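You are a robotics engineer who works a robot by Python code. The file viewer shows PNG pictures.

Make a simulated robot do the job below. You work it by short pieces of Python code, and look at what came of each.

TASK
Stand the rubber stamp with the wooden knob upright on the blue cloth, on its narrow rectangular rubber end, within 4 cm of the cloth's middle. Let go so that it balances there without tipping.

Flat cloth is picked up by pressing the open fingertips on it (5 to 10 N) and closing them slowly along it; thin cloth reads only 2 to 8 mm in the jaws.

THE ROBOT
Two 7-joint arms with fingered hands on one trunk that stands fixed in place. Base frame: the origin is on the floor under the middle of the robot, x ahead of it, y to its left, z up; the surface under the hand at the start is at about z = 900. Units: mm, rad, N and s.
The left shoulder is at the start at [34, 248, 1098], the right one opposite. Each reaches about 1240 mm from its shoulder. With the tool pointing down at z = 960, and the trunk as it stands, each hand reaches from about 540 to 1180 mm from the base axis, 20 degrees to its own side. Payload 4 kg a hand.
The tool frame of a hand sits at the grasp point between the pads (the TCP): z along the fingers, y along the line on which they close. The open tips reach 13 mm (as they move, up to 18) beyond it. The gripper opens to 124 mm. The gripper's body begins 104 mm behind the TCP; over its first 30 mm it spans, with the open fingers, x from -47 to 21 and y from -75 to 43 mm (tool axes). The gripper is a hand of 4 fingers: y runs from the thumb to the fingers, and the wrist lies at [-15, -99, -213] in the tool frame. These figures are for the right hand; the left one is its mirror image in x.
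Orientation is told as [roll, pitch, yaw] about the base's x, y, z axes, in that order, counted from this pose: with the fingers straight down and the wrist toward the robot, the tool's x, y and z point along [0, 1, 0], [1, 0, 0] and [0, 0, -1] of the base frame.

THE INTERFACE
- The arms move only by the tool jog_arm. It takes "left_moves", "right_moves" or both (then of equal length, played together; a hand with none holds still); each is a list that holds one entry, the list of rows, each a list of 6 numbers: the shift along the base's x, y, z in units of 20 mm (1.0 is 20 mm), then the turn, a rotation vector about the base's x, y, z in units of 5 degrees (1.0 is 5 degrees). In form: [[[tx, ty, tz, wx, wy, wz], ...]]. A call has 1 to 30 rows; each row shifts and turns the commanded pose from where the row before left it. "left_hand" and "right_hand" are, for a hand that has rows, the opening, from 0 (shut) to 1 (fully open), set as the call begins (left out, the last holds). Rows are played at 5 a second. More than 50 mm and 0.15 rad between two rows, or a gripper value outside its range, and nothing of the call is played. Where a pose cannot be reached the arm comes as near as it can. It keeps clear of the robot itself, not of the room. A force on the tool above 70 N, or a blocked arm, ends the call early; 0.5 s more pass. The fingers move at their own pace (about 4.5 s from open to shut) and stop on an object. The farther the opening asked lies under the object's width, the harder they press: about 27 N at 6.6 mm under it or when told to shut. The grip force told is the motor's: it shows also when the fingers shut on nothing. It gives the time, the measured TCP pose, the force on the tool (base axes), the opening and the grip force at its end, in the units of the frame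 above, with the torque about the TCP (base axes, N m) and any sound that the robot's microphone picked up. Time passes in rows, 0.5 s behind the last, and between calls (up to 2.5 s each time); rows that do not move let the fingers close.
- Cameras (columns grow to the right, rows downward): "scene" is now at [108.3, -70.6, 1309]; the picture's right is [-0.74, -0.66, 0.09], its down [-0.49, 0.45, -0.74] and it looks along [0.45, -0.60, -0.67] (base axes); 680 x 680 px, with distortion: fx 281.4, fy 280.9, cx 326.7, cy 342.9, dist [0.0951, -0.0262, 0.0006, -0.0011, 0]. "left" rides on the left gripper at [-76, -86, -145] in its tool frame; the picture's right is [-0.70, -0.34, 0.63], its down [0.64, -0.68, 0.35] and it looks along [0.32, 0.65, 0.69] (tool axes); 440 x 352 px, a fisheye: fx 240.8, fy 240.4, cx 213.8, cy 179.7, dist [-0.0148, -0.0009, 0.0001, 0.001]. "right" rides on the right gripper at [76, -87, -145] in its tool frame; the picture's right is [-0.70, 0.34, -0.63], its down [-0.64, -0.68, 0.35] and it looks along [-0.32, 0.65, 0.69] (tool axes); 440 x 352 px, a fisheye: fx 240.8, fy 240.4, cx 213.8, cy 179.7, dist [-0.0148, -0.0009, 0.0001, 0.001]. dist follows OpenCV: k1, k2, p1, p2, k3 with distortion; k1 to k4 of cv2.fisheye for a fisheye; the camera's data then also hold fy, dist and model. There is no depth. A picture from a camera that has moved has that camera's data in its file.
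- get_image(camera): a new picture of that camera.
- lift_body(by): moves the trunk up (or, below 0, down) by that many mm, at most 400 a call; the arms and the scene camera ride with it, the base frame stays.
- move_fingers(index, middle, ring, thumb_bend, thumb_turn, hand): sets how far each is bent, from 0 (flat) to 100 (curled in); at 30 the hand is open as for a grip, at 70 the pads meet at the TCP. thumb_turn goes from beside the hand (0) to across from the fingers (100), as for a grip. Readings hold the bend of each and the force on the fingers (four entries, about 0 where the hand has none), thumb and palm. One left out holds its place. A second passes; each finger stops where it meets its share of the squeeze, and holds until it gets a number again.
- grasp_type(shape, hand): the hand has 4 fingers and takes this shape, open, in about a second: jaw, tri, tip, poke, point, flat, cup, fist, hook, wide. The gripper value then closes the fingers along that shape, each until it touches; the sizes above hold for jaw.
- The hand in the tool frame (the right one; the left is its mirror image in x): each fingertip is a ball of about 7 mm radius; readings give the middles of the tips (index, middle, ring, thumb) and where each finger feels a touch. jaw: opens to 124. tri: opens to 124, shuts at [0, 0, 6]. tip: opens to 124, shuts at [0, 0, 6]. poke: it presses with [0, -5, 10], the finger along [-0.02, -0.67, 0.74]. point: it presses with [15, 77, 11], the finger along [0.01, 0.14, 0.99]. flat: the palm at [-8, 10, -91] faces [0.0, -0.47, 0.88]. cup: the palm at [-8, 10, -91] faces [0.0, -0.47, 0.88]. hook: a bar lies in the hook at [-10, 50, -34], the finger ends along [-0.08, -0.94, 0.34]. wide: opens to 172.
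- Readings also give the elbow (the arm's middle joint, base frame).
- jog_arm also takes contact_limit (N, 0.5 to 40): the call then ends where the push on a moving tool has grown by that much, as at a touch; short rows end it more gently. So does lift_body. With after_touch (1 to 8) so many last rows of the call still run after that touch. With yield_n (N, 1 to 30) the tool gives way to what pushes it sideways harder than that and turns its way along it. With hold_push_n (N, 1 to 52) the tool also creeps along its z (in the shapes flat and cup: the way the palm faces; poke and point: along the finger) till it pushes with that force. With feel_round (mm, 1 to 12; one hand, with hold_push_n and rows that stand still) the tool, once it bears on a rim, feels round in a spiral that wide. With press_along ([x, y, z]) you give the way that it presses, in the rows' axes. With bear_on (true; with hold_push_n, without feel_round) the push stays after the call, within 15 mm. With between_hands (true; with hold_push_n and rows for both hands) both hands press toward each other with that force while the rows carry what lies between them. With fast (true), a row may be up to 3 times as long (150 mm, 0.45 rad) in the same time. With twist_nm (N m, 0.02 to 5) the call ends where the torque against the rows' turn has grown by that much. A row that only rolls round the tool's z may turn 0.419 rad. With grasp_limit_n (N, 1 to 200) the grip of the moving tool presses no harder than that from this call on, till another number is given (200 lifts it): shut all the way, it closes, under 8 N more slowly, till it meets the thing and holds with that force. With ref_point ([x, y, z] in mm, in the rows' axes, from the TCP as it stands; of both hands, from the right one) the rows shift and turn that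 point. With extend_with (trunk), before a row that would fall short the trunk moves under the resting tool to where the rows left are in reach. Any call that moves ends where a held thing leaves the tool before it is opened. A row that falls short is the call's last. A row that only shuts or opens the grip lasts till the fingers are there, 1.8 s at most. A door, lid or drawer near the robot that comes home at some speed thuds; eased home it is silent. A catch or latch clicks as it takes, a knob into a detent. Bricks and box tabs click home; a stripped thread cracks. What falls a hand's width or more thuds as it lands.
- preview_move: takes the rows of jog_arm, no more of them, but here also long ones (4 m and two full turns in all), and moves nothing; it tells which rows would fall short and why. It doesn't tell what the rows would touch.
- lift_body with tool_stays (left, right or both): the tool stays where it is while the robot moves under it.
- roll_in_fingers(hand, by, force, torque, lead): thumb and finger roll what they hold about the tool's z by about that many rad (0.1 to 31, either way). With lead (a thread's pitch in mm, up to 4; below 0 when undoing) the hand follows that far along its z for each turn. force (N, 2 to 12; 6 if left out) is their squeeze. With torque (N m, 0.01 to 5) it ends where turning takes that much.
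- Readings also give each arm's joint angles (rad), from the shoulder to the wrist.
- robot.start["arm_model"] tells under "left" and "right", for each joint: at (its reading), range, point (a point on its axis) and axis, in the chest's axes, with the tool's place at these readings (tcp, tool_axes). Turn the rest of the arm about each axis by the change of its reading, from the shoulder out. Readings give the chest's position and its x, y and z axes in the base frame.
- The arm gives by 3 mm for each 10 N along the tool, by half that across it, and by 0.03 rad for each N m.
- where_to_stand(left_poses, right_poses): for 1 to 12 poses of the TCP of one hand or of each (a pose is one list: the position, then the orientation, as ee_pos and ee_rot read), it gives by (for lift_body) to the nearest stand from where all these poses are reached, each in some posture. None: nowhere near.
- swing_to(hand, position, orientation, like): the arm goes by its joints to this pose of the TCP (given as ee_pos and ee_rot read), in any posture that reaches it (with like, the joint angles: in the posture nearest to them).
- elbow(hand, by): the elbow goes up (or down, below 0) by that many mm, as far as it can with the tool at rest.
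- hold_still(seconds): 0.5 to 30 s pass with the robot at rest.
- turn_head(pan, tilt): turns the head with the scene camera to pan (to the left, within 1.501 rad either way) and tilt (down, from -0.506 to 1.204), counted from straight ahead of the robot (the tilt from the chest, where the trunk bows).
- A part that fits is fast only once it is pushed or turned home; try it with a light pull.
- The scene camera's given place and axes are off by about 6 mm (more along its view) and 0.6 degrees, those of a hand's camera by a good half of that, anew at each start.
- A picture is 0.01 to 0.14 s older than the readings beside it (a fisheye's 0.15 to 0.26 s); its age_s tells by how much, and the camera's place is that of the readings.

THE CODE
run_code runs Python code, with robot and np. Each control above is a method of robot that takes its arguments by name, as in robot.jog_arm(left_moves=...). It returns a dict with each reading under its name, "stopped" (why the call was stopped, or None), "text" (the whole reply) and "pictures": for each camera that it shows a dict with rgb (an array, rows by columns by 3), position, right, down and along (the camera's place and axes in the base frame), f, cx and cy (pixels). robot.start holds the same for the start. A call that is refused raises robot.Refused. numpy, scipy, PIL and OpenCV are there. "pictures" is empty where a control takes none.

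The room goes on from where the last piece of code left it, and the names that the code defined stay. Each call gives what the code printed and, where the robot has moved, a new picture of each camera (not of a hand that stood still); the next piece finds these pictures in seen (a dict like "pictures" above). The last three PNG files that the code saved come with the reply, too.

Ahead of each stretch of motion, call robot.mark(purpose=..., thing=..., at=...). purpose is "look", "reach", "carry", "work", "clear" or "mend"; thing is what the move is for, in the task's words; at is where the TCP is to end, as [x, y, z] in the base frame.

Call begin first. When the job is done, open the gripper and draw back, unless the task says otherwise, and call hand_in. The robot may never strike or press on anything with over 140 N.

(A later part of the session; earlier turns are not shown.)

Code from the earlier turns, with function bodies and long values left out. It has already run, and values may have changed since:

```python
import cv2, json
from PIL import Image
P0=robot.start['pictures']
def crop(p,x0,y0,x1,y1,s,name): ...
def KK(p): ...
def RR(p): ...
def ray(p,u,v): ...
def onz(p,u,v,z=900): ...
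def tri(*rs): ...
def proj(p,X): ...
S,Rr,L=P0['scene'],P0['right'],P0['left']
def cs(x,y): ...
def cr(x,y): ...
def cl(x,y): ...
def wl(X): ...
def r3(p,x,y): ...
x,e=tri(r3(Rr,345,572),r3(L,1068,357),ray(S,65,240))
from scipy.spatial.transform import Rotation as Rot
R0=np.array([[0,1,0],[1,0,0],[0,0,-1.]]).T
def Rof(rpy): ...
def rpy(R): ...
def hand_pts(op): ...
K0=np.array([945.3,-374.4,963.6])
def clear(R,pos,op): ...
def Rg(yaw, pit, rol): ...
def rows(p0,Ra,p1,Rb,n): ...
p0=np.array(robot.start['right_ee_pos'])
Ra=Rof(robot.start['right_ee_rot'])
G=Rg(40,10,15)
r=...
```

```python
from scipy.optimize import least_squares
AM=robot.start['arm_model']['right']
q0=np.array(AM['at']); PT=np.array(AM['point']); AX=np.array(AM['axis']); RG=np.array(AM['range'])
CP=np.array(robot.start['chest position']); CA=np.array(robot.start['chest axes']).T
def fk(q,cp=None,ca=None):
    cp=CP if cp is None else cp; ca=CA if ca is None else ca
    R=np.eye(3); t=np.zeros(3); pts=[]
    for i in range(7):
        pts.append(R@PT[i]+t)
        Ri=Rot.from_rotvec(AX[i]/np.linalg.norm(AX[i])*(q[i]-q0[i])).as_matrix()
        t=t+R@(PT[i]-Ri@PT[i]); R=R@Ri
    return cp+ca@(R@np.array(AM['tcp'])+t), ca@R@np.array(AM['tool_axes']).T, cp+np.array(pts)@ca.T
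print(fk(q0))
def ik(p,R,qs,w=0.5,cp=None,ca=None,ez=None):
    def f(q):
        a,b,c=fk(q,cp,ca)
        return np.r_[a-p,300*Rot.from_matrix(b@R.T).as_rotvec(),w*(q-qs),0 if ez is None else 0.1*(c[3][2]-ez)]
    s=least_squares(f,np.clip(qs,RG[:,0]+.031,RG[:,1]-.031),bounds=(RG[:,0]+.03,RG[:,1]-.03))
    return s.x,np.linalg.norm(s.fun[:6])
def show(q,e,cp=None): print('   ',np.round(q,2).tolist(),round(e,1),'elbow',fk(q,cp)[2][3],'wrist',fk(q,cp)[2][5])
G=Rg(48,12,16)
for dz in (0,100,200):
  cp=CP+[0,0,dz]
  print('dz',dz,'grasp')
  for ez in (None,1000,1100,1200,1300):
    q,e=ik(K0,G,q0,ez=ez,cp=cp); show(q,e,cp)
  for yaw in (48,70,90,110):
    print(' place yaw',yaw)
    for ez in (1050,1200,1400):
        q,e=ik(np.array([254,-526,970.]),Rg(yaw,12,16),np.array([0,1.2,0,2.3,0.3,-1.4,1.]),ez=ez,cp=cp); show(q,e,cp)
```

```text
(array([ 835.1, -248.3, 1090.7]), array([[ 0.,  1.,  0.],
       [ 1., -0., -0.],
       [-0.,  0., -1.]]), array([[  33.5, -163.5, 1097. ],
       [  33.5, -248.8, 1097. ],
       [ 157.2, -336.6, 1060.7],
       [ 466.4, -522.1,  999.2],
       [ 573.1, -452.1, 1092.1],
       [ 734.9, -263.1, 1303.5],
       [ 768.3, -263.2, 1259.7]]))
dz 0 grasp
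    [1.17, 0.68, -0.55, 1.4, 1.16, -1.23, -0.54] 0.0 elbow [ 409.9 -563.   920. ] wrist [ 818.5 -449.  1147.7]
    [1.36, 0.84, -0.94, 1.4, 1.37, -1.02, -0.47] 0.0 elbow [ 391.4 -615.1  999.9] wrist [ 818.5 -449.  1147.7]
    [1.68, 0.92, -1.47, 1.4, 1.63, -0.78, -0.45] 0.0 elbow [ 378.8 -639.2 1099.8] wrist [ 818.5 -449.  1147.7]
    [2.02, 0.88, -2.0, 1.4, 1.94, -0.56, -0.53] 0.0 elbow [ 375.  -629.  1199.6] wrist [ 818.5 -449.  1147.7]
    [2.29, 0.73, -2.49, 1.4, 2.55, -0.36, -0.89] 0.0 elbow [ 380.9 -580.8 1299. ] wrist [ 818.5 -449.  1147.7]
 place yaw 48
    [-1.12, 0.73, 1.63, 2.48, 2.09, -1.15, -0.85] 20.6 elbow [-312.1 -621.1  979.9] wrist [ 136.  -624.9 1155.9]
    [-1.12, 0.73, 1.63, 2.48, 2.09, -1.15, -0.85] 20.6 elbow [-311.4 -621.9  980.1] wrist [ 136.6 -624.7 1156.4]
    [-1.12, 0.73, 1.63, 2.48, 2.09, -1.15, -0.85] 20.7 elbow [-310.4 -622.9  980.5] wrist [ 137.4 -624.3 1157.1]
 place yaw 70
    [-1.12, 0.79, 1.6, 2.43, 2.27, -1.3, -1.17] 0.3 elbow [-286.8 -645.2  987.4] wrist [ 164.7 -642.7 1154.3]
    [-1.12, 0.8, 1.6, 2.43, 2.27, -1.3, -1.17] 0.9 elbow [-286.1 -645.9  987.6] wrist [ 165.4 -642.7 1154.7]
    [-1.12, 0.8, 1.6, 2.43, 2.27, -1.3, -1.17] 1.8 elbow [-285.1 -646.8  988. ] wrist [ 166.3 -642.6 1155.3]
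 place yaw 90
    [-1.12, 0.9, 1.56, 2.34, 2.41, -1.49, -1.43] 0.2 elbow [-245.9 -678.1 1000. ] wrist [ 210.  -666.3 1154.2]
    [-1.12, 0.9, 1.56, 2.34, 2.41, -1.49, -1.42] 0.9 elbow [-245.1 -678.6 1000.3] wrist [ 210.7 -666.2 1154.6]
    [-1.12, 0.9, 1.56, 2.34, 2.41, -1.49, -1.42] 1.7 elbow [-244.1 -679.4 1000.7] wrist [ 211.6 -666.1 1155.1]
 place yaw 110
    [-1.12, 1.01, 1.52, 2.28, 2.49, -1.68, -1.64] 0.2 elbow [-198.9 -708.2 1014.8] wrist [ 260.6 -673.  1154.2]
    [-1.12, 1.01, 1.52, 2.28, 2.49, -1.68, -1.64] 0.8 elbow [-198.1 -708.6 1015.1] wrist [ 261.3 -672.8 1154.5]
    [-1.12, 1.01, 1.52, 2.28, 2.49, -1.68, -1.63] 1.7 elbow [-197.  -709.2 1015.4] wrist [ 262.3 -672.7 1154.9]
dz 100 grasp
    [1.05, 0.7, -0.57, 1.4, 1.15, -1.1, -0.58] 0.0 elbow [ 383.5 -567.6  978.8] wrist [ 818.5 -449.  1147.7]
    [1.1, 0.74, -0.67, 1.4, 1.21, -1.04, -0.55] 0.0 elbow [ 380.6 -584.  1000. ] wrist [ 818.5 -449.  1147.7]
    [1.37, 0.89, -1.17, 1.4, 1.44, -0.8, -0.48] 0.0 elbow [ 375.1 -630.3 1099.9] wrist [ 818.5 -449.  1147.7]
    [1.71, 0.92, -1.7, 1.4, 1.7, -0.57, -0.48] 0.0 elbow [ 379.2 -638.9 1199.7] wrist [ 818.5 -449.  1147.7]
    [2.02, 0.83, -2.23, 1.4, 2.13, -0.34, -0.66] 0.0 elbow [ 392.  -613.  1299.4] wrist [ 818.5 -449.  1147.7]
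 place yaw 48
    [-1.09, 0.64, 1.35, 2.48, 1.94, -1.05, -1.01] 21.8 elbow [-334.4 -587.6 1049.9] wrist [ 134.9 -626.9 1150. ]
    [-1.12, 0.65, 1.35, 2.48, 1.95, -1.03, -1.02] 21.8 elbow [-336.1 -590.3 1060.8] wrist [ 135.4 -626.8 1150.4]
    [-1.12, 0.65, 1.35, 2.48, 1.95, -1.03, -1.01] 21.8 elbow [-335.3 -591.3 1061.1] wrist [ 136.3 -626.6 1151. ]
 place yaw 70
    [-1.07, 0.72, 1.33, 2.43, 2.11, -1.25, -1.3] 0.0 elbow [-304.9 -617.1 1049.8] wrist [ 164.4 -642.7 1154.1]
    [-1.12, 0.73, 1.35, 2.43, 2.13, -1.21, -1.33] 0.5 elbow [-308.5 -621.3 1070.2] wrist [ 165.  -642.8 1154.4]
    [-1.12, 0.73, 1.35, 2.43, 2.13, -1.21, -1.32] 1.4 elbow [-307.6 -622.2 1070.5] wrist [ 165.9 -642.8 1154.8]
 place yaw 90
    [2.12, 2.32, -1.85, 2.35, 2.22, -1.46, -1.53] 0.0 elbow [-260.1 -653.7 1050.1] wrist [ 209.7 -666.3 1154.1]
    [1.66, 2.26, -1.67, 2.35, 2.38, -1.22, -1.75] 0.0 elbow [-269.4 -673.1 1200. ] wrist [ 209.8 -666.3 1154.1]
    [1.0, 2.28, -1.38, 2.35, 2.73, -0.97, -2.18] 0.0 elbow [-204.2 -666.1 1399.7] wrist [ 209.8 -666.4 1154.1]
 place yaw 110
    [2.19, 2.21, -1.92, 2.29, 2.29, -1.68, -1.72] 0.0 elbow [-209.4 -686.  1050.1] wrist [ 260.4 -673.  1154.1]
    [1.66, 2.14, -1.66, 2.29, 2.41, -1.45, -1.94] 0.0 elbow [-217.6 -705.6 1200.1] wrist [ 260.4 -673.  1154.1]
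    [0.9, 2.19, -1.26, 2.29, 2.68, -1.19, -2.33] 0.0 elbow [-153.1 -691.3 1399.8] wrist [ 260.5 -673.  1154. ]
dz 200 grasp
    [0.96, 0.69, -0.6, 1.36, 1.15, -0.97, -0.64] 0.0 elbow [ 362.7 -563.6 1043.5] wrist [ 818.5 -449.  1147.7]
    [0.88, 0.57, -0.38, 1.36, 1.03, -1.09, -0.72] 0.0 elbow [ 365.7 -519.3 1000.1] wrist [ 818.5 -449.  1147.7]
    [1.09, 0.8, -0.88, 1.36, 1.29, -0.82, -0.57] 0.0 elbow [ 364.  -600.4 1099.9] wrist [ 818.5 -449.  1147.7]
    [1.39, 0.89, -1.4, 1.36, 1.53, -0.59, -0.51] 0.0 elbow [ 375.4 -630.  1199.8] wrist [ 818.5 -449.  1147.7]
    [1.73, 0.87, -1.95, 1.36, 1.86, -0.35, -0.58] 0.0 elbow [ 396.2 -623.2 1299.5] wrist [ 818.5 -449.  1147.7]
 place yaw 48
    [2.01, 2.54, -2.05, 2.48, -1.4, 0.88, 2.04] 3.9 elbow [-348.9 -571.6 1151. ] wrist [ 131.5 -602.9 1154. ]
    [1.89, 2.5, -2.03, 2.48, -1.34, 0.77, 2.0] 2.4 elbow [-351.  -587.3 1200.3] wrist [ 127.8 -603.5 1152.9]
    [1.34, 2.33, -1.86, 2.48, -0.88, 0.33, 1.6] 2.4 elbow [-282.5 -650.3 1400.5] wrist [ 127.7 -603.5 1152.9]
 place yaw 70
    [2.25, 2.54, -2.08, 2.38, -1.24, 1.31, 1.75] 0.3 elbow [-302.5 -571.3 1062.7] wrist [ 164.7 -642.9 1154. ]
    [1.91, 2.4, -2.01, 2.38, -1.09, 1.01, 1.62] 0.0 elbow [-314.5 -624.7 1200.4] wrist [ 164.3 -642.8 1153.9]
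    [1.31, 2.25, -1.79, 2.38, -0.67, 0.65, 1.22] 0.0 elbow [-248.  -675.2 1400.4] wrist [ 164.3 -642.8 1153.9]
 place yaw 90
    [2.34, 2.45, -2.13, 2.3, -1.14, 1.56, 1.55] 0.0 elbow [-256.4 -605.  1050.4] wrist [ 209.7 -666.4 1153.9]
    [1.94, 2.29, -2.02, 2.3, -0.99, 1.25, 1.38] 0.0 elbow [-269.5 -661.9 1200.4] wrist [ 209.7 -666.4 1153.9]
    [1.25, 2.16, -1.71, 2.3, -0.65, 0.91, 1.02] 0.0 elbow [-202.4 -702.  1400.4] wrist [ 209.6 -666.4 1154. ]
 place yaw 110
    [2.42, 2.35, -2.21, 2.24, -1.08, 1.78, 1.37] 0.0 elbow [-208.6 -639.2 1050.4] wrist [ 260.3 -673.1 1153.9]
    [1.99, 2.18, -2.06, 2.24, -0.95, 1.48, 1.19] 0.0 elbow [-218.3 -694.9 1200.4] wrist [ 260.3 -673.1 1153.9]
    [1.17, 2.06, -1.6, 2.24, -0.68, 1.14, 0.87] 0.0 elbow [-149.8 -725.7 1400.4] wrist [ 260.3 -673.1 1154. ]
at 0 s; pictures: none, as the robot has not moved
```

```python
def jac(q):
    p,R,_=fk(q); J=np.zeros((6,7))
    for i in range(7):
        d=np.zeros(7); d[i]=1e-5; a,b,_=fk(q+d)
        J[:3,i]=(a-p)/1e-5/1000; J[3:,i]=Rot.from_matrix(b@R.T).as_rotvec()/1e-5
    return J
def sim(q,way):
    q=q.copy()
    for p1,R1,n in way:
        pa,Ra_,_=fk(q); rv=Rot.from_matrix(R1@Ra_.T).as_rotvec()
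        for k in range(1,n*5+1):
            s=k/n/5; pt=pa+(np.array(p1)-pa)*s; Rt=Rot.from_rotvec(rv*s).as_matrix()@Ra_
            for _ in range(2):
                p,R,c=fk(q); q+=np.linalg.pinv(jac(q))@np.r_[(pt-p)/1000,Rot.from_matrix(Rt@R.T).as_rotvec()]
            if k%5==0: show(q,0)
    return q
pp,RRr,_=fk(q0)
for ez in (1000,1130,1200):
    q1,e=ik(pp,RRr,q0,ez=ez); print(ez); show(q1,e)
    sim(q1,[(K0-80*G[:,2],G,1),(K0-7*G[:,2],G,1),(K0+[-40,10,100],G,1),([254,-526,1030],Rg(95,12,16),5),([254,-526,972],Rg(95,12,16),1)])
```

```text
1000
    [1.4, 0.6, -0.71, 1.65, 0.84, -1.79, 0.64] 0.0 elbow [ 466.2 -522.8 1000. ] wrist [ 734.9 -263.1 1303.5]
    [1.28, 0.75, -0.61, 1.46, 1.23, -1.28, -0.46] 0 elbow [ 408.6 -586.4  966.8] wrist [ 791.3 -446.1 1222.9]
    [1.21, 0.73, -0.62, 1.41, 1.21, -1.19, -0.52] 0 elbow [ 405.4 -578.   938.9] wrist [ 816.1 -448.8 1154.2]
    [1.3, 0.75, -0.61, 1.5, 1.23, -1.31, -0.42] 0 elbow [ 410.  -588.4  976.3] wrist [ 778.5 -439.  1247.7]
    [1.13, 0.96, -0.48, 1.77, 1.46, -1.33, -0.48] 0 elbow [ 313.3 -666.5  959.4] wrist [ 662.1 -491.  1240.9]
    [0.86, 1.22, -0.27, 1.99, 1.76, -1.26, -0.62] 0 elbow [ 186.8 -733.6  982.3] wrist [ 548.8 -540.5 1234.2]
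    [0.18, 1.26, 0.46, 2.15, 1.99, -1.37, -0.79] 0 elbow [  76.1 -748.3  954. ] wrist [ 438.  -587.1 1227.5]
    [0.04, 1.01, 0.85, 2.25, 2.13, -1.74, -0.83] 0 elbow [  39.5 -704.3  843.7] wrist [ 329.3 -630.2 1220.8]
    [-0.03, 0.86, 1.15, 2.3, 2.4, -2.03, -0.83] 0 elbow [   3.  -665.6  785.4] wrist [ 222.1 -669.6 1214.1]
    [-0.05, 0.74, 1.13, 2.33, 2.3, -2.09, -0.92] 0 elbow [ -12.4 -624.1  738.1] wrist [ 222.1 -669.6 1156.1]
1130
    [1.74, 0.78, -1.24, 1.65, 1.15, -1.5, 0.82] 0.0 elbow [ 426.6 -589.6 1129.9] wrist [ 734.8 -263.1 1303.5]
    [1.58, 0.92, -1.15, 1.46, 1.5, -1.0, -0.39] 0 elbow [ 376.5 -640.6 1075.1] wrist [ 791.3 -446.1 1222.9]
    [1.51, 0.89, -1.17, 1.41, 1.49, -0.91, -0.44] 0 elbow [ 383.7 -631.8 1048.1] wrist [ 816.1 -448.8 1154.2]
    [1.61, 0.92, -1.15, 1.5, 1.49, -1.03, -0.36] 0 elbow [ 374.1 -643.2 1084.9] wrist [ 778.4 -439.  1247.7]
    [1.53, 1.17, -1.09, 1.77, 1.69, -1.03, -0.49] 0 elbow [ 267.9 -714.  1077.7] wrist [ 662.1 -491.  1240.9]
    [1.46, 1.42, -1.03, 1.99, 1.95, -1.01, -0.7] 0 elbow [ 144.1 -758.1 1090.4] wrist [ 548.8 -540.5 1234.2]
    [1.42, 1.7, -1.04, 2.15, 2.26, -1.03, -1.02] 0 elbow [   4.4 -768.6 1123.8] wrist [ 438.  -587.1 1227.5]
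    [1.49, 1.97, -1.14, 2.25, 2.51, -1.17, -1.36] 0 elbow [-133.4 -740.2 1146.3] wrist [ 329.4 -630.2 1220.8]
    [1.58, 2.23, -1.24, 2.3, 2.64, -1.43, -1.63] 0 elbow [-253.4 -681.9 1140.4] wrist [ 222.2 -669.7 1214.1]
    [1.57, 2.24, -1.37, 2.33, 2.56, -1.36, -1.72] 0 elbow [-258.8 -678.5 1138.2] wrist [ 222.2 -669.7 1156.1]
1200
    [1.95, 0.81, -1.54, 1.65, 1.28, -1.35, 0.88] 0.0 elbow [ 405.8 -598.8 1199.8] wrist [ 734.8 -263.1 1303.4]
    [1.77, 0.95, -1.45, 1.46, 1.63, -0.87, -0.39] 0 elbow [ 365.1 -649.6 1129.5] wrist [ 791.3 -446.1 1222.9]
    [1.69, 0.92, -1.47, 1.41, 1.63, -0.79, -0.44] 0 elbow [ 377.5 -640.4 1103. ] wrist [ 816.1 -448.8 1154.2]
    [1.8, 0.96, -1.45, 1.5, 1.62, -0.9, -0.35] 0 elbow [ 360.7 -652.3 1139.5] wrist [ 778.4 -439.  1247.7]
    [1.77, 1.2, -1.4, 1.77, 1.78, -0.93, -0.51] 0 elbow [ 255.3 -719.8 1122.8] wrist [ 662.1 -491.  1240.9]
    [1.75, 1.44, -1.36, 1.99, 1.99, -0.97, -0.72] 0 elbow [ 137.9 -759.3 1111.4] wrist [ 548.8 -540.5 1234.2]
    [1.75, 1.68, -1.34, 2.15, 2.22, -1.06, -0.99] 0 elbow [  10.1 -769.5 1103.8] wrist [ 438.  -587.1 1227.5]
    [1.79, 1.94, -1.36, 2.25, 2.42, -1.25, -1.25] 0 elbow [-118.3 -747.4 1088.2] wrist [ 329.3 -630.2 1220.8]
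    [1.85, 2.18, -1.37, 2.3, 2.56, -1.52, -1.47] 0 elbow [-233.1 -695.2 1059.7] wrist [ 222.1 -669.6 1214.1]
    [1.84, 2.22, -1.5, 2.33, 2.48, -1.47, -1.57] 0 elbow [-248.4 -685.4 1055.4] wrist [ 222.1 -669.7 1156.1]
at 0 s; pictures: none, as the robot has not moved
```

```python
def st(r):
    global cur,Rc,last
    last=r; cur=np.array(r['right_ee_pos']); Rc=Rof(r['right_ee_rot'])
    print('stopped:',r['stopped'])
    for k in r:
        if k.startswith('right_') or k in('time','chest position') or 'sound' in k: print(' ',k,r[k])
G=Rg(48,12,16)
pre=K0-70*G[:,2]
robot.mark(purpose='reach',thing='rubber stamp with the wooden knob',at=[float(x) for x in K0-7*G[:,2]])
r=robot.elbow(hand='right',by=150); st(r)
if r['stopped'] is None and r['right_elbow'][2]>1100:
    r=robot.jog_arm(right_moves=[rows(cur,Rc,pre,G,13)],right_hand=0.45,grasp_limit_n=9); st(r)
```

```text
stopped: None
  time 1.8
  right_ee_pos [842.1, -249.4, 1083.8]
  right_ee_rot [0.002, 0.001, 0.0]
  right_force [-0.2, 0.0, 0.0]
  right_torque [-0.02, 0.01, 0.01]
  right_opening 123.8
  right_finger_force 0.1
  right_shape jaw
  right_bend [30.0, 30.0, 30.0, 30.0, 98.0]
  right_finger forces [0.1, 0.1, 0.0, 0.0, 0.0, 0.1]
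  right_fingertips [[8.5, 69.7, 4.9], [-9.4, 68.4, 5.0], [-25.7, 70.3, 0.6], [0.3, -69.0, 1.2]]
  right_joint angles [1.801, 0.789, -1.309, 1.653, 1.187, -1.47, 0.834]
  right_elbow [422.9, -592.3, 1144.2]
  chest position [2.1, -2.8, 1096.5]
stopped: None
  time 5.6
  right_ee_pos [921.7, -370.4, 1028.7]
  right_ee_rot [-0.283, -0.209, 0.833]
  right_force [-0.3, -0.2, 0.1]
  right_torque [0.0, 0.03, -0.02]
  right_opening 55.2
  right_finger_force 0.0
  right_shape jaw
  right_bend [52.0, 52.0, 52.0, 52.0, 100.0]
  right_finger forces [0.0, 0.0, 0.0, 0.1, 0.1, 0.0]
  right_fingertips [[8.2, 35.1, 5.5], [-8.8, 35.4, 3.7], [-24.5, 35.8, 0.3], [0.0, -36.1, 5.2]]
  right_joint angles [1.606, 0.93, -1.197, 1.489, 1.494, -0.974, -0.365]
  right_elbow [372.3, -643.1, 1084.6]
  chest position [1.5, -3.4, 1098.7]
at 6 s; pictures: scene, right
```

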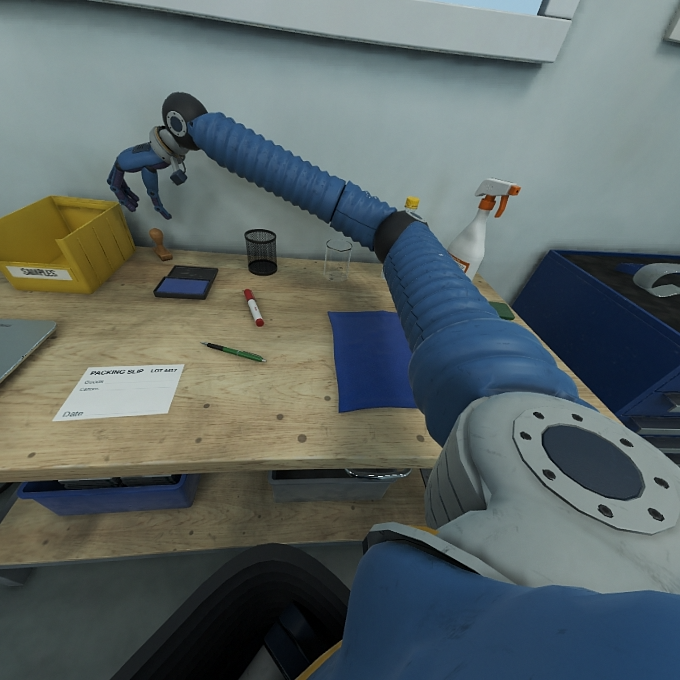

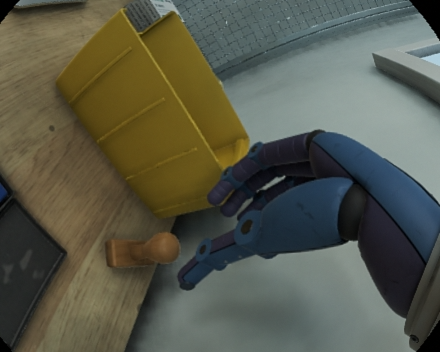

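```python
S1,R1=seen['scene'],seen['right']
L1=robot.get_image(camera='left')['pictures']['left']
def over(p,box,s,pts,name):
    x0,y0,x1,y1=box
    im=np.array(Image.fromarray(p['rgb'][y0:y1,x0:x1]).resize(((x1-x0)*s,(y1-y0)*s),Image.BICUBIC))
    im=(255*(im/255.)**0.75).astype(np.uint8)
    for X,rad in pts:
        u,v=proj(p,X)[0]; rp=rad/np.linalg.norm(np.array(X)-p['position'])*p['f']*s
        c=(int((u+.5-x0)*s),int((v+.5-y0)*s))
        cv2.circle(im,c,max(2,int(rp)),(0,255,0),1); cv2.circle(im,c,2,(255,0,0),-1)
    Image.fromarray(im).save(name)
tips=[(cur+Rc@np.array(t),7) for t in last['right_fingertips']]
over(R1,(90,160,260,310),6,tips+[(K0,15.5)],'a.png')
over(S1,(95,160,205,280),8,tips+[(K0,15.5)],'b.png')
over(L1,(350,0,440,90),10,tips+[(K0,15.5)],'c.png')
print(R1['position'],S1['position'],L1['position'])
```

```text
[ 764.2 -373.8 1129. ] [ 108.6  -72.  1307.3] [ 724.6 -102.3 1231.4]
at 6 s; pictures: a.png, b.png, c.png
```

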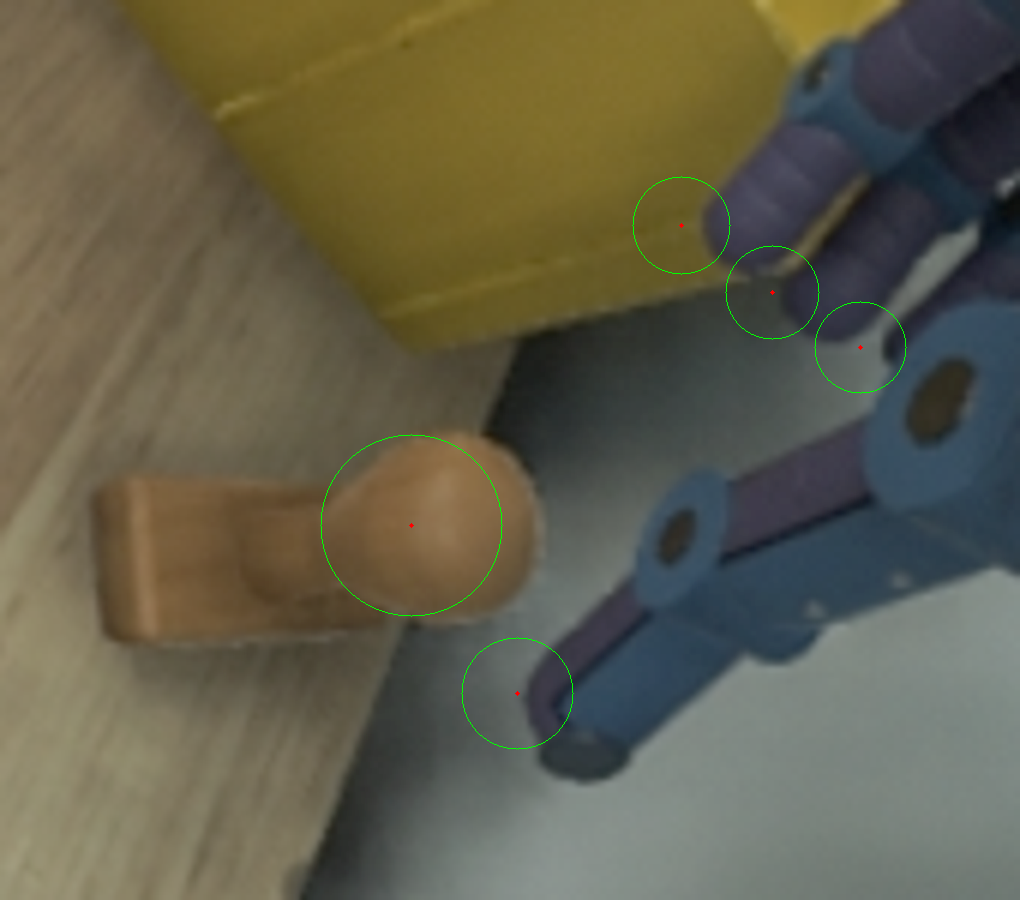

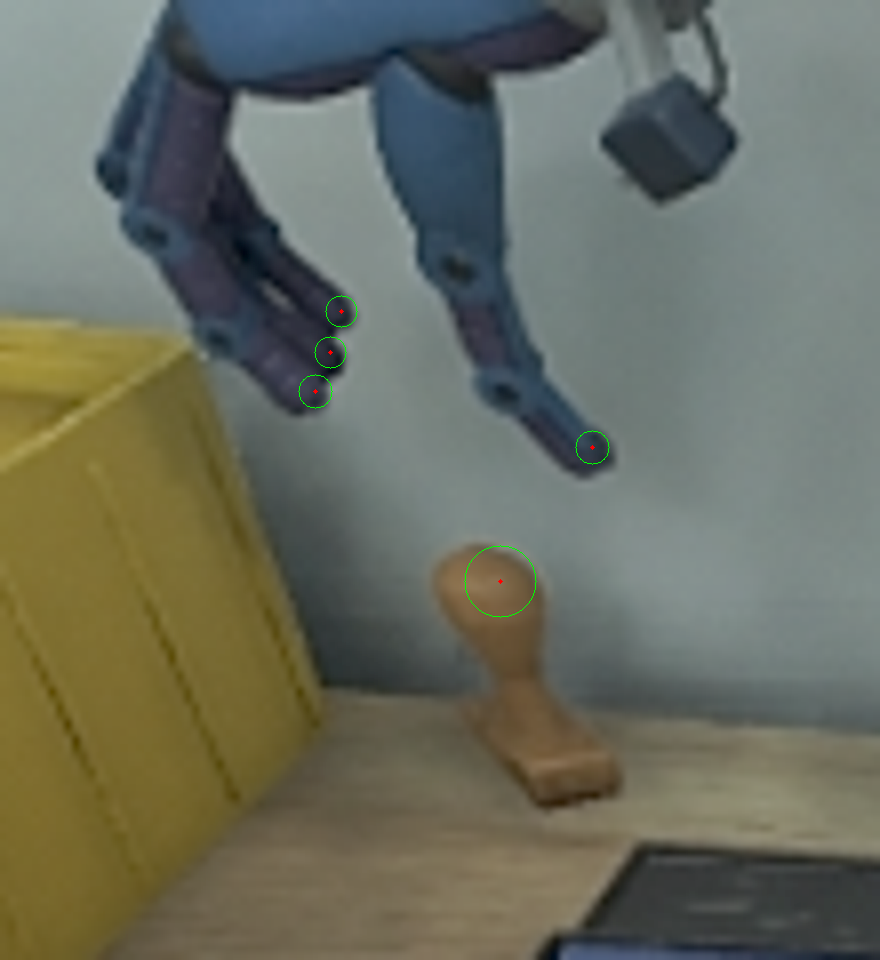

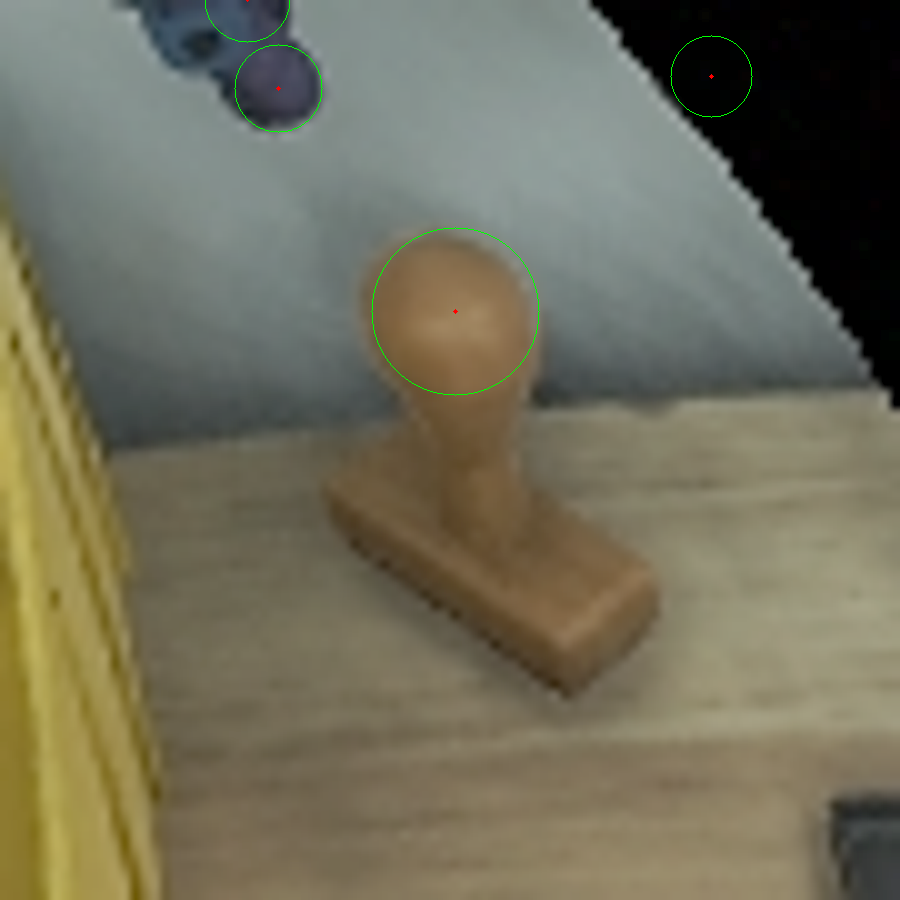

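```python
def px(x0,y0,s): return lambda x,y:(x0+x/s-.5,y0+y/s-.5)
fS0,fR0,fL0=px(120,200,8),px(180,200,9),px(350,0,10); f3=px(0,0,3)
fR1,fS1=px(90,160,6),px(95,160,8)
t0=[p0+Ra@np.array(t) for t in robot.start['right_fingertips']]
tl=[np.array(robot.start['left_ee_pos'])+Rof(robot.start['left_ee_rot'])@np.array(t) for t in robot.start['left_fingertips']]
t1=[t for t,_ in tips]
known=[('r',R1,t1[0],fR1(753,222)),('r',R1,t1[1],fR1(832,293)),('r',R1,t1[3],fR1(582,720)),
 ('r',Rr,t0[0],f3(683,512)),('r',Rr,t0[1],f3(718,545)),('r',Rr,t0[2],f3(764,572)),('r',Rr,t0[3],f3(515,962)),
 ('s',S1,t1[0],fS1(300,392)),('s',S1,t1[1],fS1(326,356)),('s',S1,t1[2],fS1(338,311)),('s',S1,t1[3],fS1(590,453)),
 ('s',S,t0[0],(312/4-.5,786/4-.5)),('s',S,t0[2],(353/4-.5,785/4-.5)),('s',S,t0[3],(450/4-.5,862/4-.5)),
 ('l',L1,t1[0],fL0(278,82)),('l',L,t0[0],f3(1021,60)),('l',L,t0[1],f3(1048,41)),
 ('l',L,tl[0],f3(630,508)),('l',L,tl[1],f3(594,542)),('l',L,tl[2],f3(549,568))]
unk={'knob':[('s',S,fS0(294,282)),('r',Rr,fR0(547,368)),('l',L,fL0(450,322)),('r',R1,fR1(448,528)),('s',S1,fS1(487,590)),('l',L1,fL0(448,318))],
 'c1':[('s',S,fS0(338,462)),('r',Rr,fR0(250,487)),('l',L,fL0(567,643)),('r',R1,fR1(135,485)),('s',S1,fS1(531,770))],
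 'c2':[('s',S,fS0(420,442)),('r',Rr,fR0(345,563)),('l',L,fL0(652,577)),('r',R1,fR1(148,634))],
 'c1b':[('s',S,fS0(347,498)),('r',Rr,fR0(228,492)),('l',L,fL0(568,700)),('r',R1,fR1(93,494)),('s',S1,fS1(540,809))],
 'binf':[('s',S,(370/4-.5,1177/4-.5)),('r',Rr,f3(272,652)),('l',L,f3(1103,495)),('r',R1,(55.5,81))],
 'bint':[('s',S,(265/4-.5,962/4-.5)),('r',Rr,f3(345,574)),('l',L,f3(1070,357)),('r',R1,(124,9))]}
names=list(unk); X0=np.array([tri(*[ray(p,*uv) for _,p,uv in unk[n]])[0] for n in names])
def adj(p,e):
    q=dict(p); R=RR(p); q['position']=np.array(p['position'])+R@e[:3]; R=R@Rot.from_rotvec(e[3:]).as_matrix()
    q['right'],q['down'],q['along']=R.T; return q
SIG={'s':[5,5,8]+[.008]*3,'r':[3,3,5]+[.005]*3,'l':[3,3,5]+[.005]*3}
def res(x):
    E=dict(zip('srl',x[:18].reshape(3,6))); X=x[18:].reshape(-1,3); o=[]
    for c,p,P,uv in known: o+=list((proj(adj(p,E[c]),P)[0]-uv)/(1.0 if c=='s' else 1.5))
    for n,Xi in zip(names,X):
        for c,p,uv in unk[n]: o+=list((proj(adj(p,E[c]),Xi)[0]-uv)/0.8)
    for c in 'srl': o+=list(E[c]/SIG[c])
    o.append((X[3,2]-X[4,2])/2)
    return np.array(o)
s=least_squares(res,np.r_[np.zeros(18),X0.ravel()],x_scale=np.r_[[1,1,1,.002,.002,.002]*3,np.ones(X0.size)],loss='soft_l1')
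E=dict(zip('srl',s.x[:18].reshape(3,6)))
for c in E: print(c,E[c][:3],np.degrees(E[c][3:]))
XX=dict(zip(names,s.x[18:].reshape(-1,3))); print(XX); print(s.fun)
print('knob in tool',Rc.T@(XX['knob']-cur))
print('table back',wl(onz(adj(R1,E['r']),*fR1(515,345),XX['c1b'][2])),'knob',wl(XX['knob']),'bin',wl(XX['bint']))
crop(S1,310,295,450,425,7,'a.png'); crop(S,400,295,470,350,10,'b.png')
```

```text
s [ 0.3 -2.6  3.6] [0.  0.  0.1]
r [-9.  -0.2  2.3] [ 0.2  0.  -0.4]
l [ 0.3 -0.7 -0.7] [-0.1 -0.   0.2]
{'knob': array([ 944.3, -372.8,  962.7]), 'c1': array([ 917.2, -357.5,  915.2]), 'c2': array([ 915.3, -383.3,  914.2]), 'c1b': array([ 917.7, -357.6,  902.3]), 'binf': array([ 852.8, -175.1,  902.8]), 'bint': array([ 848.3, -175.9, 1026.1])}
[-1.1  1.2  0.1  0.9  0.4 -1.2  0.2 -0.2  0.6  1.4  0.1  0.7  0.7 -0.7
  0.5  0.7 -0.9  0.3 -0.9  0.7 -0.9  0.   0.1  0.1  8.5 -4.   0.4  0.1
 -0.4  0.3 -0.5  0.9  0.5 -0.1 -0.2  0.2 -0.3  0.1 -0.2 -0.   0.2 -0.1
  0.2 -0.4  0.1  0.1  0.2 -0.2  0.2  0.4  0.3  0.1 -0.2 -0.4  1.6 -0.3
 -0.   0.6 -0.4  0.1 -0.1  0.3 -0.4  0.5  1.1  0.3 -0.4  0.1 -0.2 -0.
  0.2 -0.5 -1.1 -0.2  0.3 -0.1  0.2 -0.   0.3 -0.3  1.4 -0.1 -0.7 -0.6
  0.1 -0.2  0.   0.  -2.3 -0.4 -0.2 -0.1  0.3 -1.5 -1.5  0.3  0.1 -0.5
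  0.5  0.1  0.   0.1 -3.  -0.1  0.5  0.7  0.  -1.4  0.1 -0.2 -0.1 -0.3
 -0.1  0.7 -0.3]
knob in tool [ 1.2 -0.5 69.7]
table back [978.2 509.6 902.3] knob [931.3 404.1 962.7] bin [ 724.2  475.4 1026.1]
at 6 s; pictures: a.png, b.png
```

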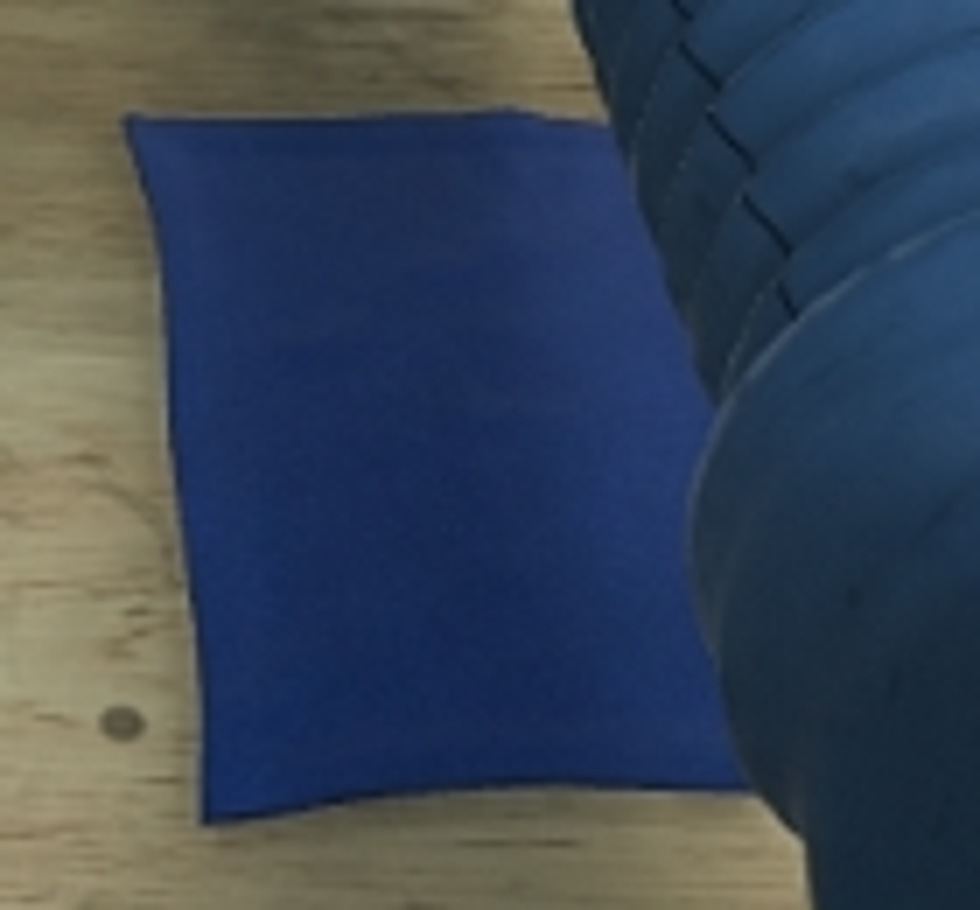

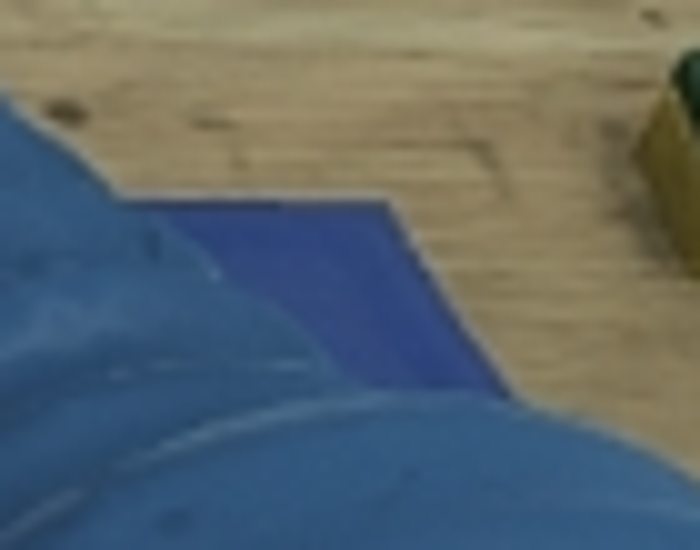

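```python
Kn=XX['knob']; R1a,S1a,S0a=adj(R1,E['r']),adj(S1,E['s']),adj(S,E['s'])
gp=Kn-G@np.array([-0.3,-0.3,3.0]); print('grasp',gp)
for n,a,b in [('DIP',fR1(850,100),fS1(222,332)),('PIP',(258,155),fS1(158,222)),('MCP',(316,143),fS1(195,55))]:
    x,e=tri(ray(R1a,*a),ray(S1a,*b)); print(n,'tool',Rc.T@(x-cur),e,'at grasp',wl(x+gp-cur))
fc=px(310,295,7)
C=[onz(S1a,*fc(124,117),903),onz(S1a,*fc(203,826),903),onz(S0a,*px(400,295,10)(387,201),903)]
print(C,(C[1]+C[2])/2,np.linalg.norm(C[0]-C[1]),np.linalg.norm(C[0]-C[2]))
```

```text
grasp [ 943.3 -372.2  965.6]
DIP tool [ 11.3  50.4 -12.7] [0.2, 0.2] at grasp [913.5 450.5 984.9]
PIP tool [ 13.3  56.9 -43.7] [0.9, 0.9] at grasp [ 903.   450.2 1014.7]
MCP tool [ 11.2  36.7 -95.4] [1.0, 1.0] at grasp [ 892.   419.5 1059.7]
[array([ 460. , -525.8,  903. ]), array([ 252.7, -320.4,  903. ]), array([ 262. , -731.7,  903. ])] [ 257.3 -526.   903. ] 291.81602553847443 285.68197449264153
at 6 s; pictures: none, as the robot has not moved
```

```python
robot.mark(purpose='reach',thing='rubber stamp with the wooden knob',at=[float(x) for x in gp])
r=robot.jog_arm(right_moves=[rows(cur,Rc,gp,Rc,7)],contact_limit=6); st(r)
tips=[(cur+Rc@np.array(t),7) for t in last['right_fingertips']]
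R2=adj(robot.get_image(camera='right')['pictures']['right'],E['r'])
S2=adj(robot.get_image(camera='scene')['pictures']['scene'],E['s'])
L2=adj(robot.get_image(camera='left')['pictures']['left'],E['l'])
over(R2,(90,160,260,310),6,tips+[(Kn,16)],'a.png')
over(S2,(95,160,205,280),8,tips+[(Kn,16)],'b.png')
over(L2,(350,0,440,90),10,tips+[(Kn,16)],'c.png')
```

```text
stopped: None
  time 8.7
  right_ee_pos [942.2, -371.9, 966.6]
  right_ee_rot [-0.283, -0.209, 0.833]
  right_force [-0.3, -0.8, 0.7]
  right_torque [0.0, -0.01, 0.02]
  right_opening 55.2
  right_finger_force 0.0
  right_shape jaw
  right_bend [52.0, 52.0, 52.0, 52.0, 100.0]
  right_finger forces [0.0, 0.0, 0.1, 0.0, 0.0, 0.1]
  right_fingertips [[8.2, 35.1, 5.5], [-8.8, 35.4, 3.7], [-24.5, 35.8, 0.3], [0.0, -36.1, 5.2]]
  right_joint angles [1.553, 0.913, -1.227, 1.447, 1.487, -0.892, -0.403]
  right_elbow [381.1, -638.3, 1058.5]
  chest position [3.1, -1.9, 1095.7]
at 9 s; pictures: scene, right, a.png, b.png, c.png
```

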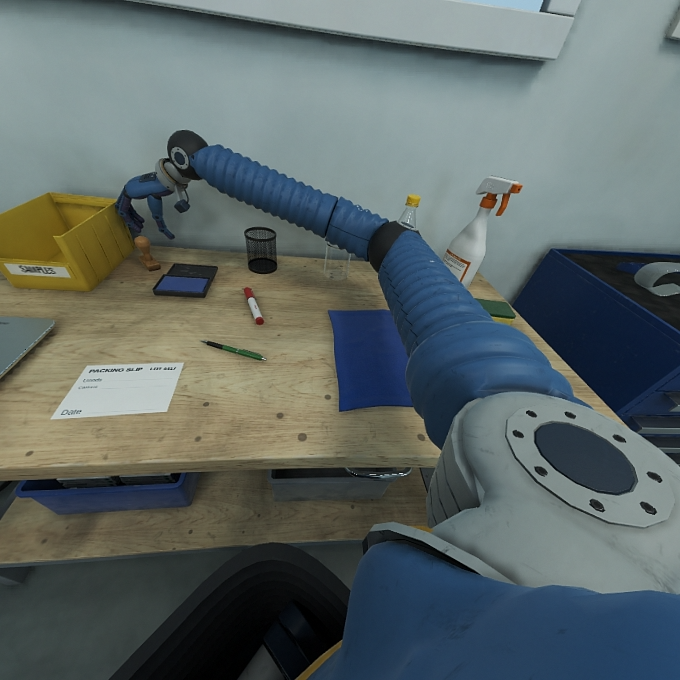

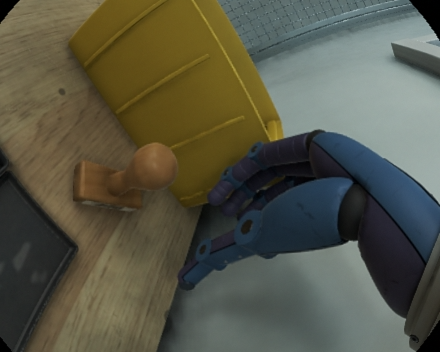

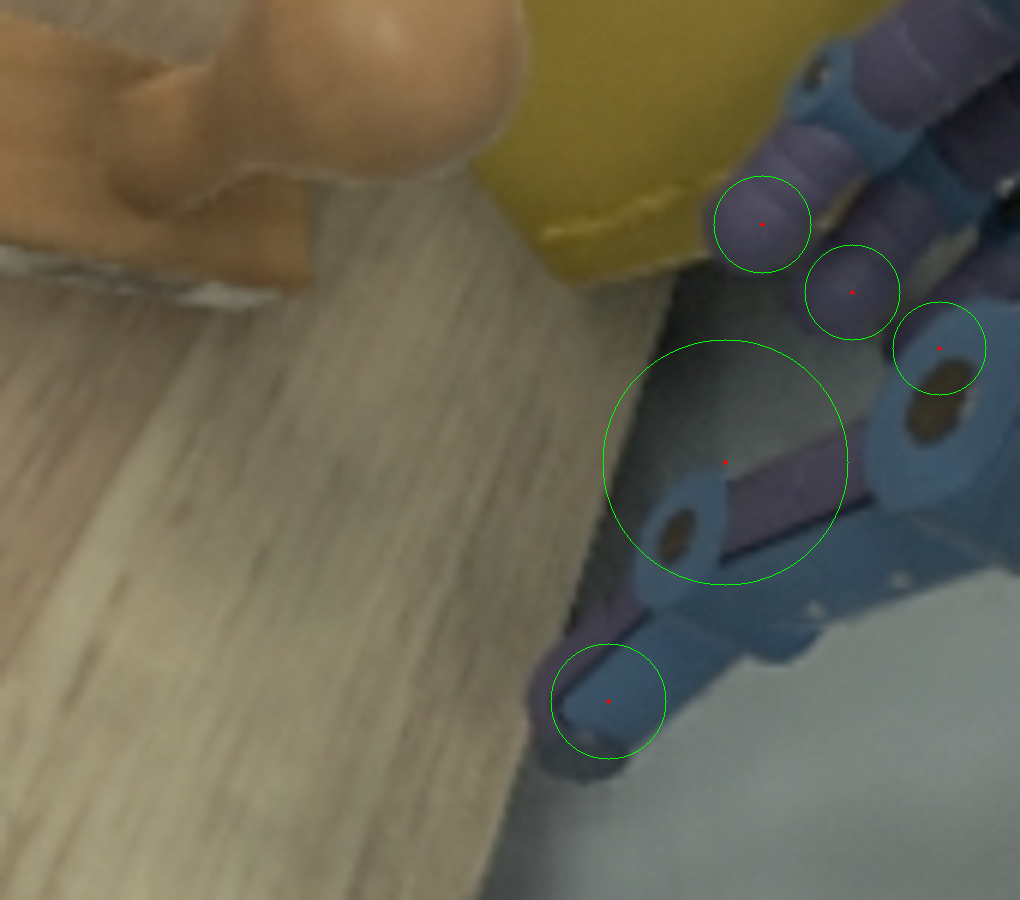

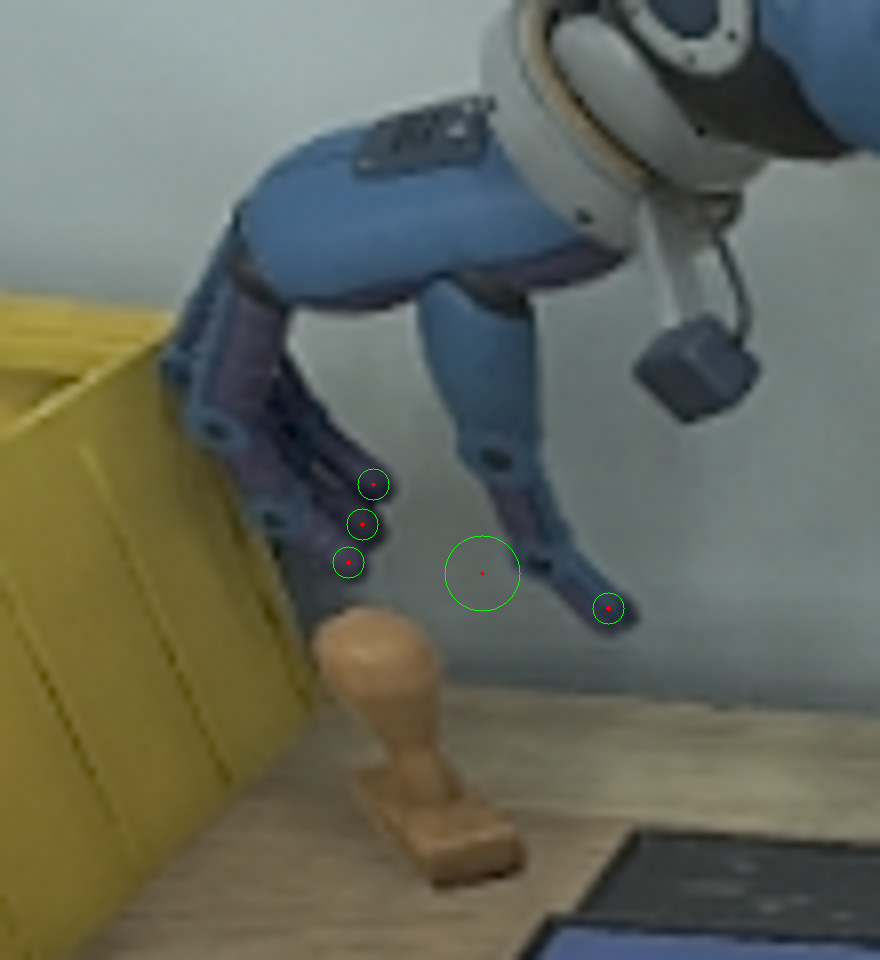

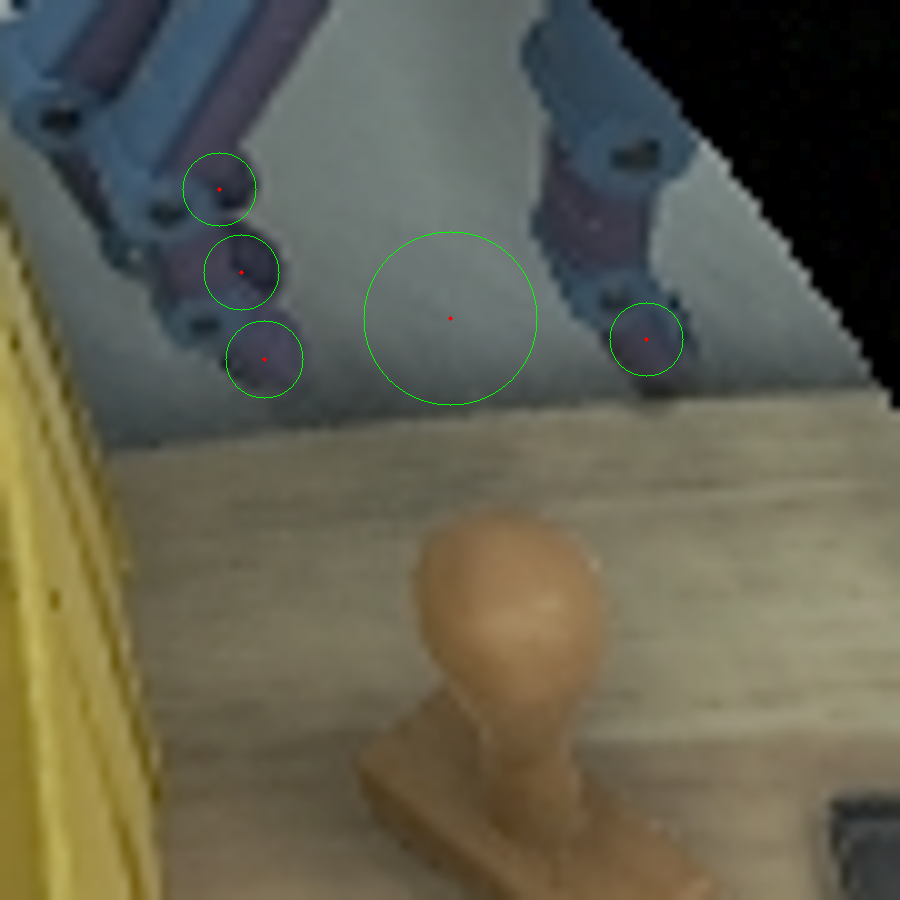

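```python
print(last['text'])
def pics():
    return [adj(robot.get_image(camera=c)['pictures'][c],E[c[0]]) for c in ('right','scene','left')]
K2,e=tri(ray(R2,153.5,166),ray(S2,*fS1(377,658)),ray(L2,*fL0(511,605))); print(K2,e,K2-Kn,Rc.T@(K2-cur),wl(K2))
R3,S3,L3=pics()
over(R3,(60,120,260,310),5,tips+[(K2,16)],'a.png')
over(S3,(95,160,205,280),8,tips+[(K2,16)],'b.png')
over(L3,(340,0,440,115),8,tips+[(K2,16)],'c.png')
```

```text
time: 8.7
left_ee_pos: [812.1, -26.2, 1084.7]
left_ee_rot: [0.002, 0.001, -0.001]
left_force: [-0.3, 0.2, 0.1]
left_torque: [0.01, -0.01, 0.0]
left_opening: 123.8
left_finger_force: 0.1
left_shape: jaw
left_bend: [30.0, 30.0, 30.0, 30.0, 98.0]
left_finger forces: [0.1, 0.0, 0.0, 0.0, 0.0, 0.0]
left_fingertips: [[-8.1, 68.6, 4.7], [9.1, 69.3, 5.1], [25.7, 70.3, 0.2], [-0.2, -69.5, 0.3]]
left_joint angles: [1.609, 0.312, -1.03, 1.606, 0.869, -1.803, 1.014]
left_elbow: [540.2, 381.0, 1070.3]
right_ee_pos: [942.2, -371.9, 966.6]
right_ee_rot: [-0.283, -0.209, 0.833]
right_force: [-0.3, -0.8, 0.7]
right_torque: [0.0, -0.01, 0.02]
right_opening: 55.2
right_finger_force: 0.0
right_shape: jaw
right_bend: [52.0, 52.0, 52.0, 52.0, 100.0]
right_finger forces: [0.0, 0.0, 0.1, 0.0, 0.0, 0.1]
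right_fingertips: [[8.2, 35.1, 5.5], [-8.8, 35.4, 3.7], [-24.5, 35.8, 0.3], [0.0, -36.1, 5.2]]
right_joint angles: [1.553, 0.913, -1.227, 1.447, 1.487, -0.892, -0.403]
right_elbow: [381.1, -638.3, 1058.5]
right joints allow a turn about the tool's z of: [3.316, -2.618]
trunk travel left (down, up): [-254.0, 223.0]
chest position: [3.1, -1.9, 1095.7]
chest axes: [[0.9919, 0.0003, -0.1269], [0.0, 1.0, 0.0026], [0.1269, -0.0026, 0.9919]]
head pan, tilt: [-0.848, 0.649]
[ 898.9 -320.8  960.9] [3.5, 2.2, 1.5] [-45.4  52.   -1.8] [ 65.8   7.3 -11.5] [862.4 408.8 960.9]
at 9 s; pictures: a.png, b.png, c.png
```

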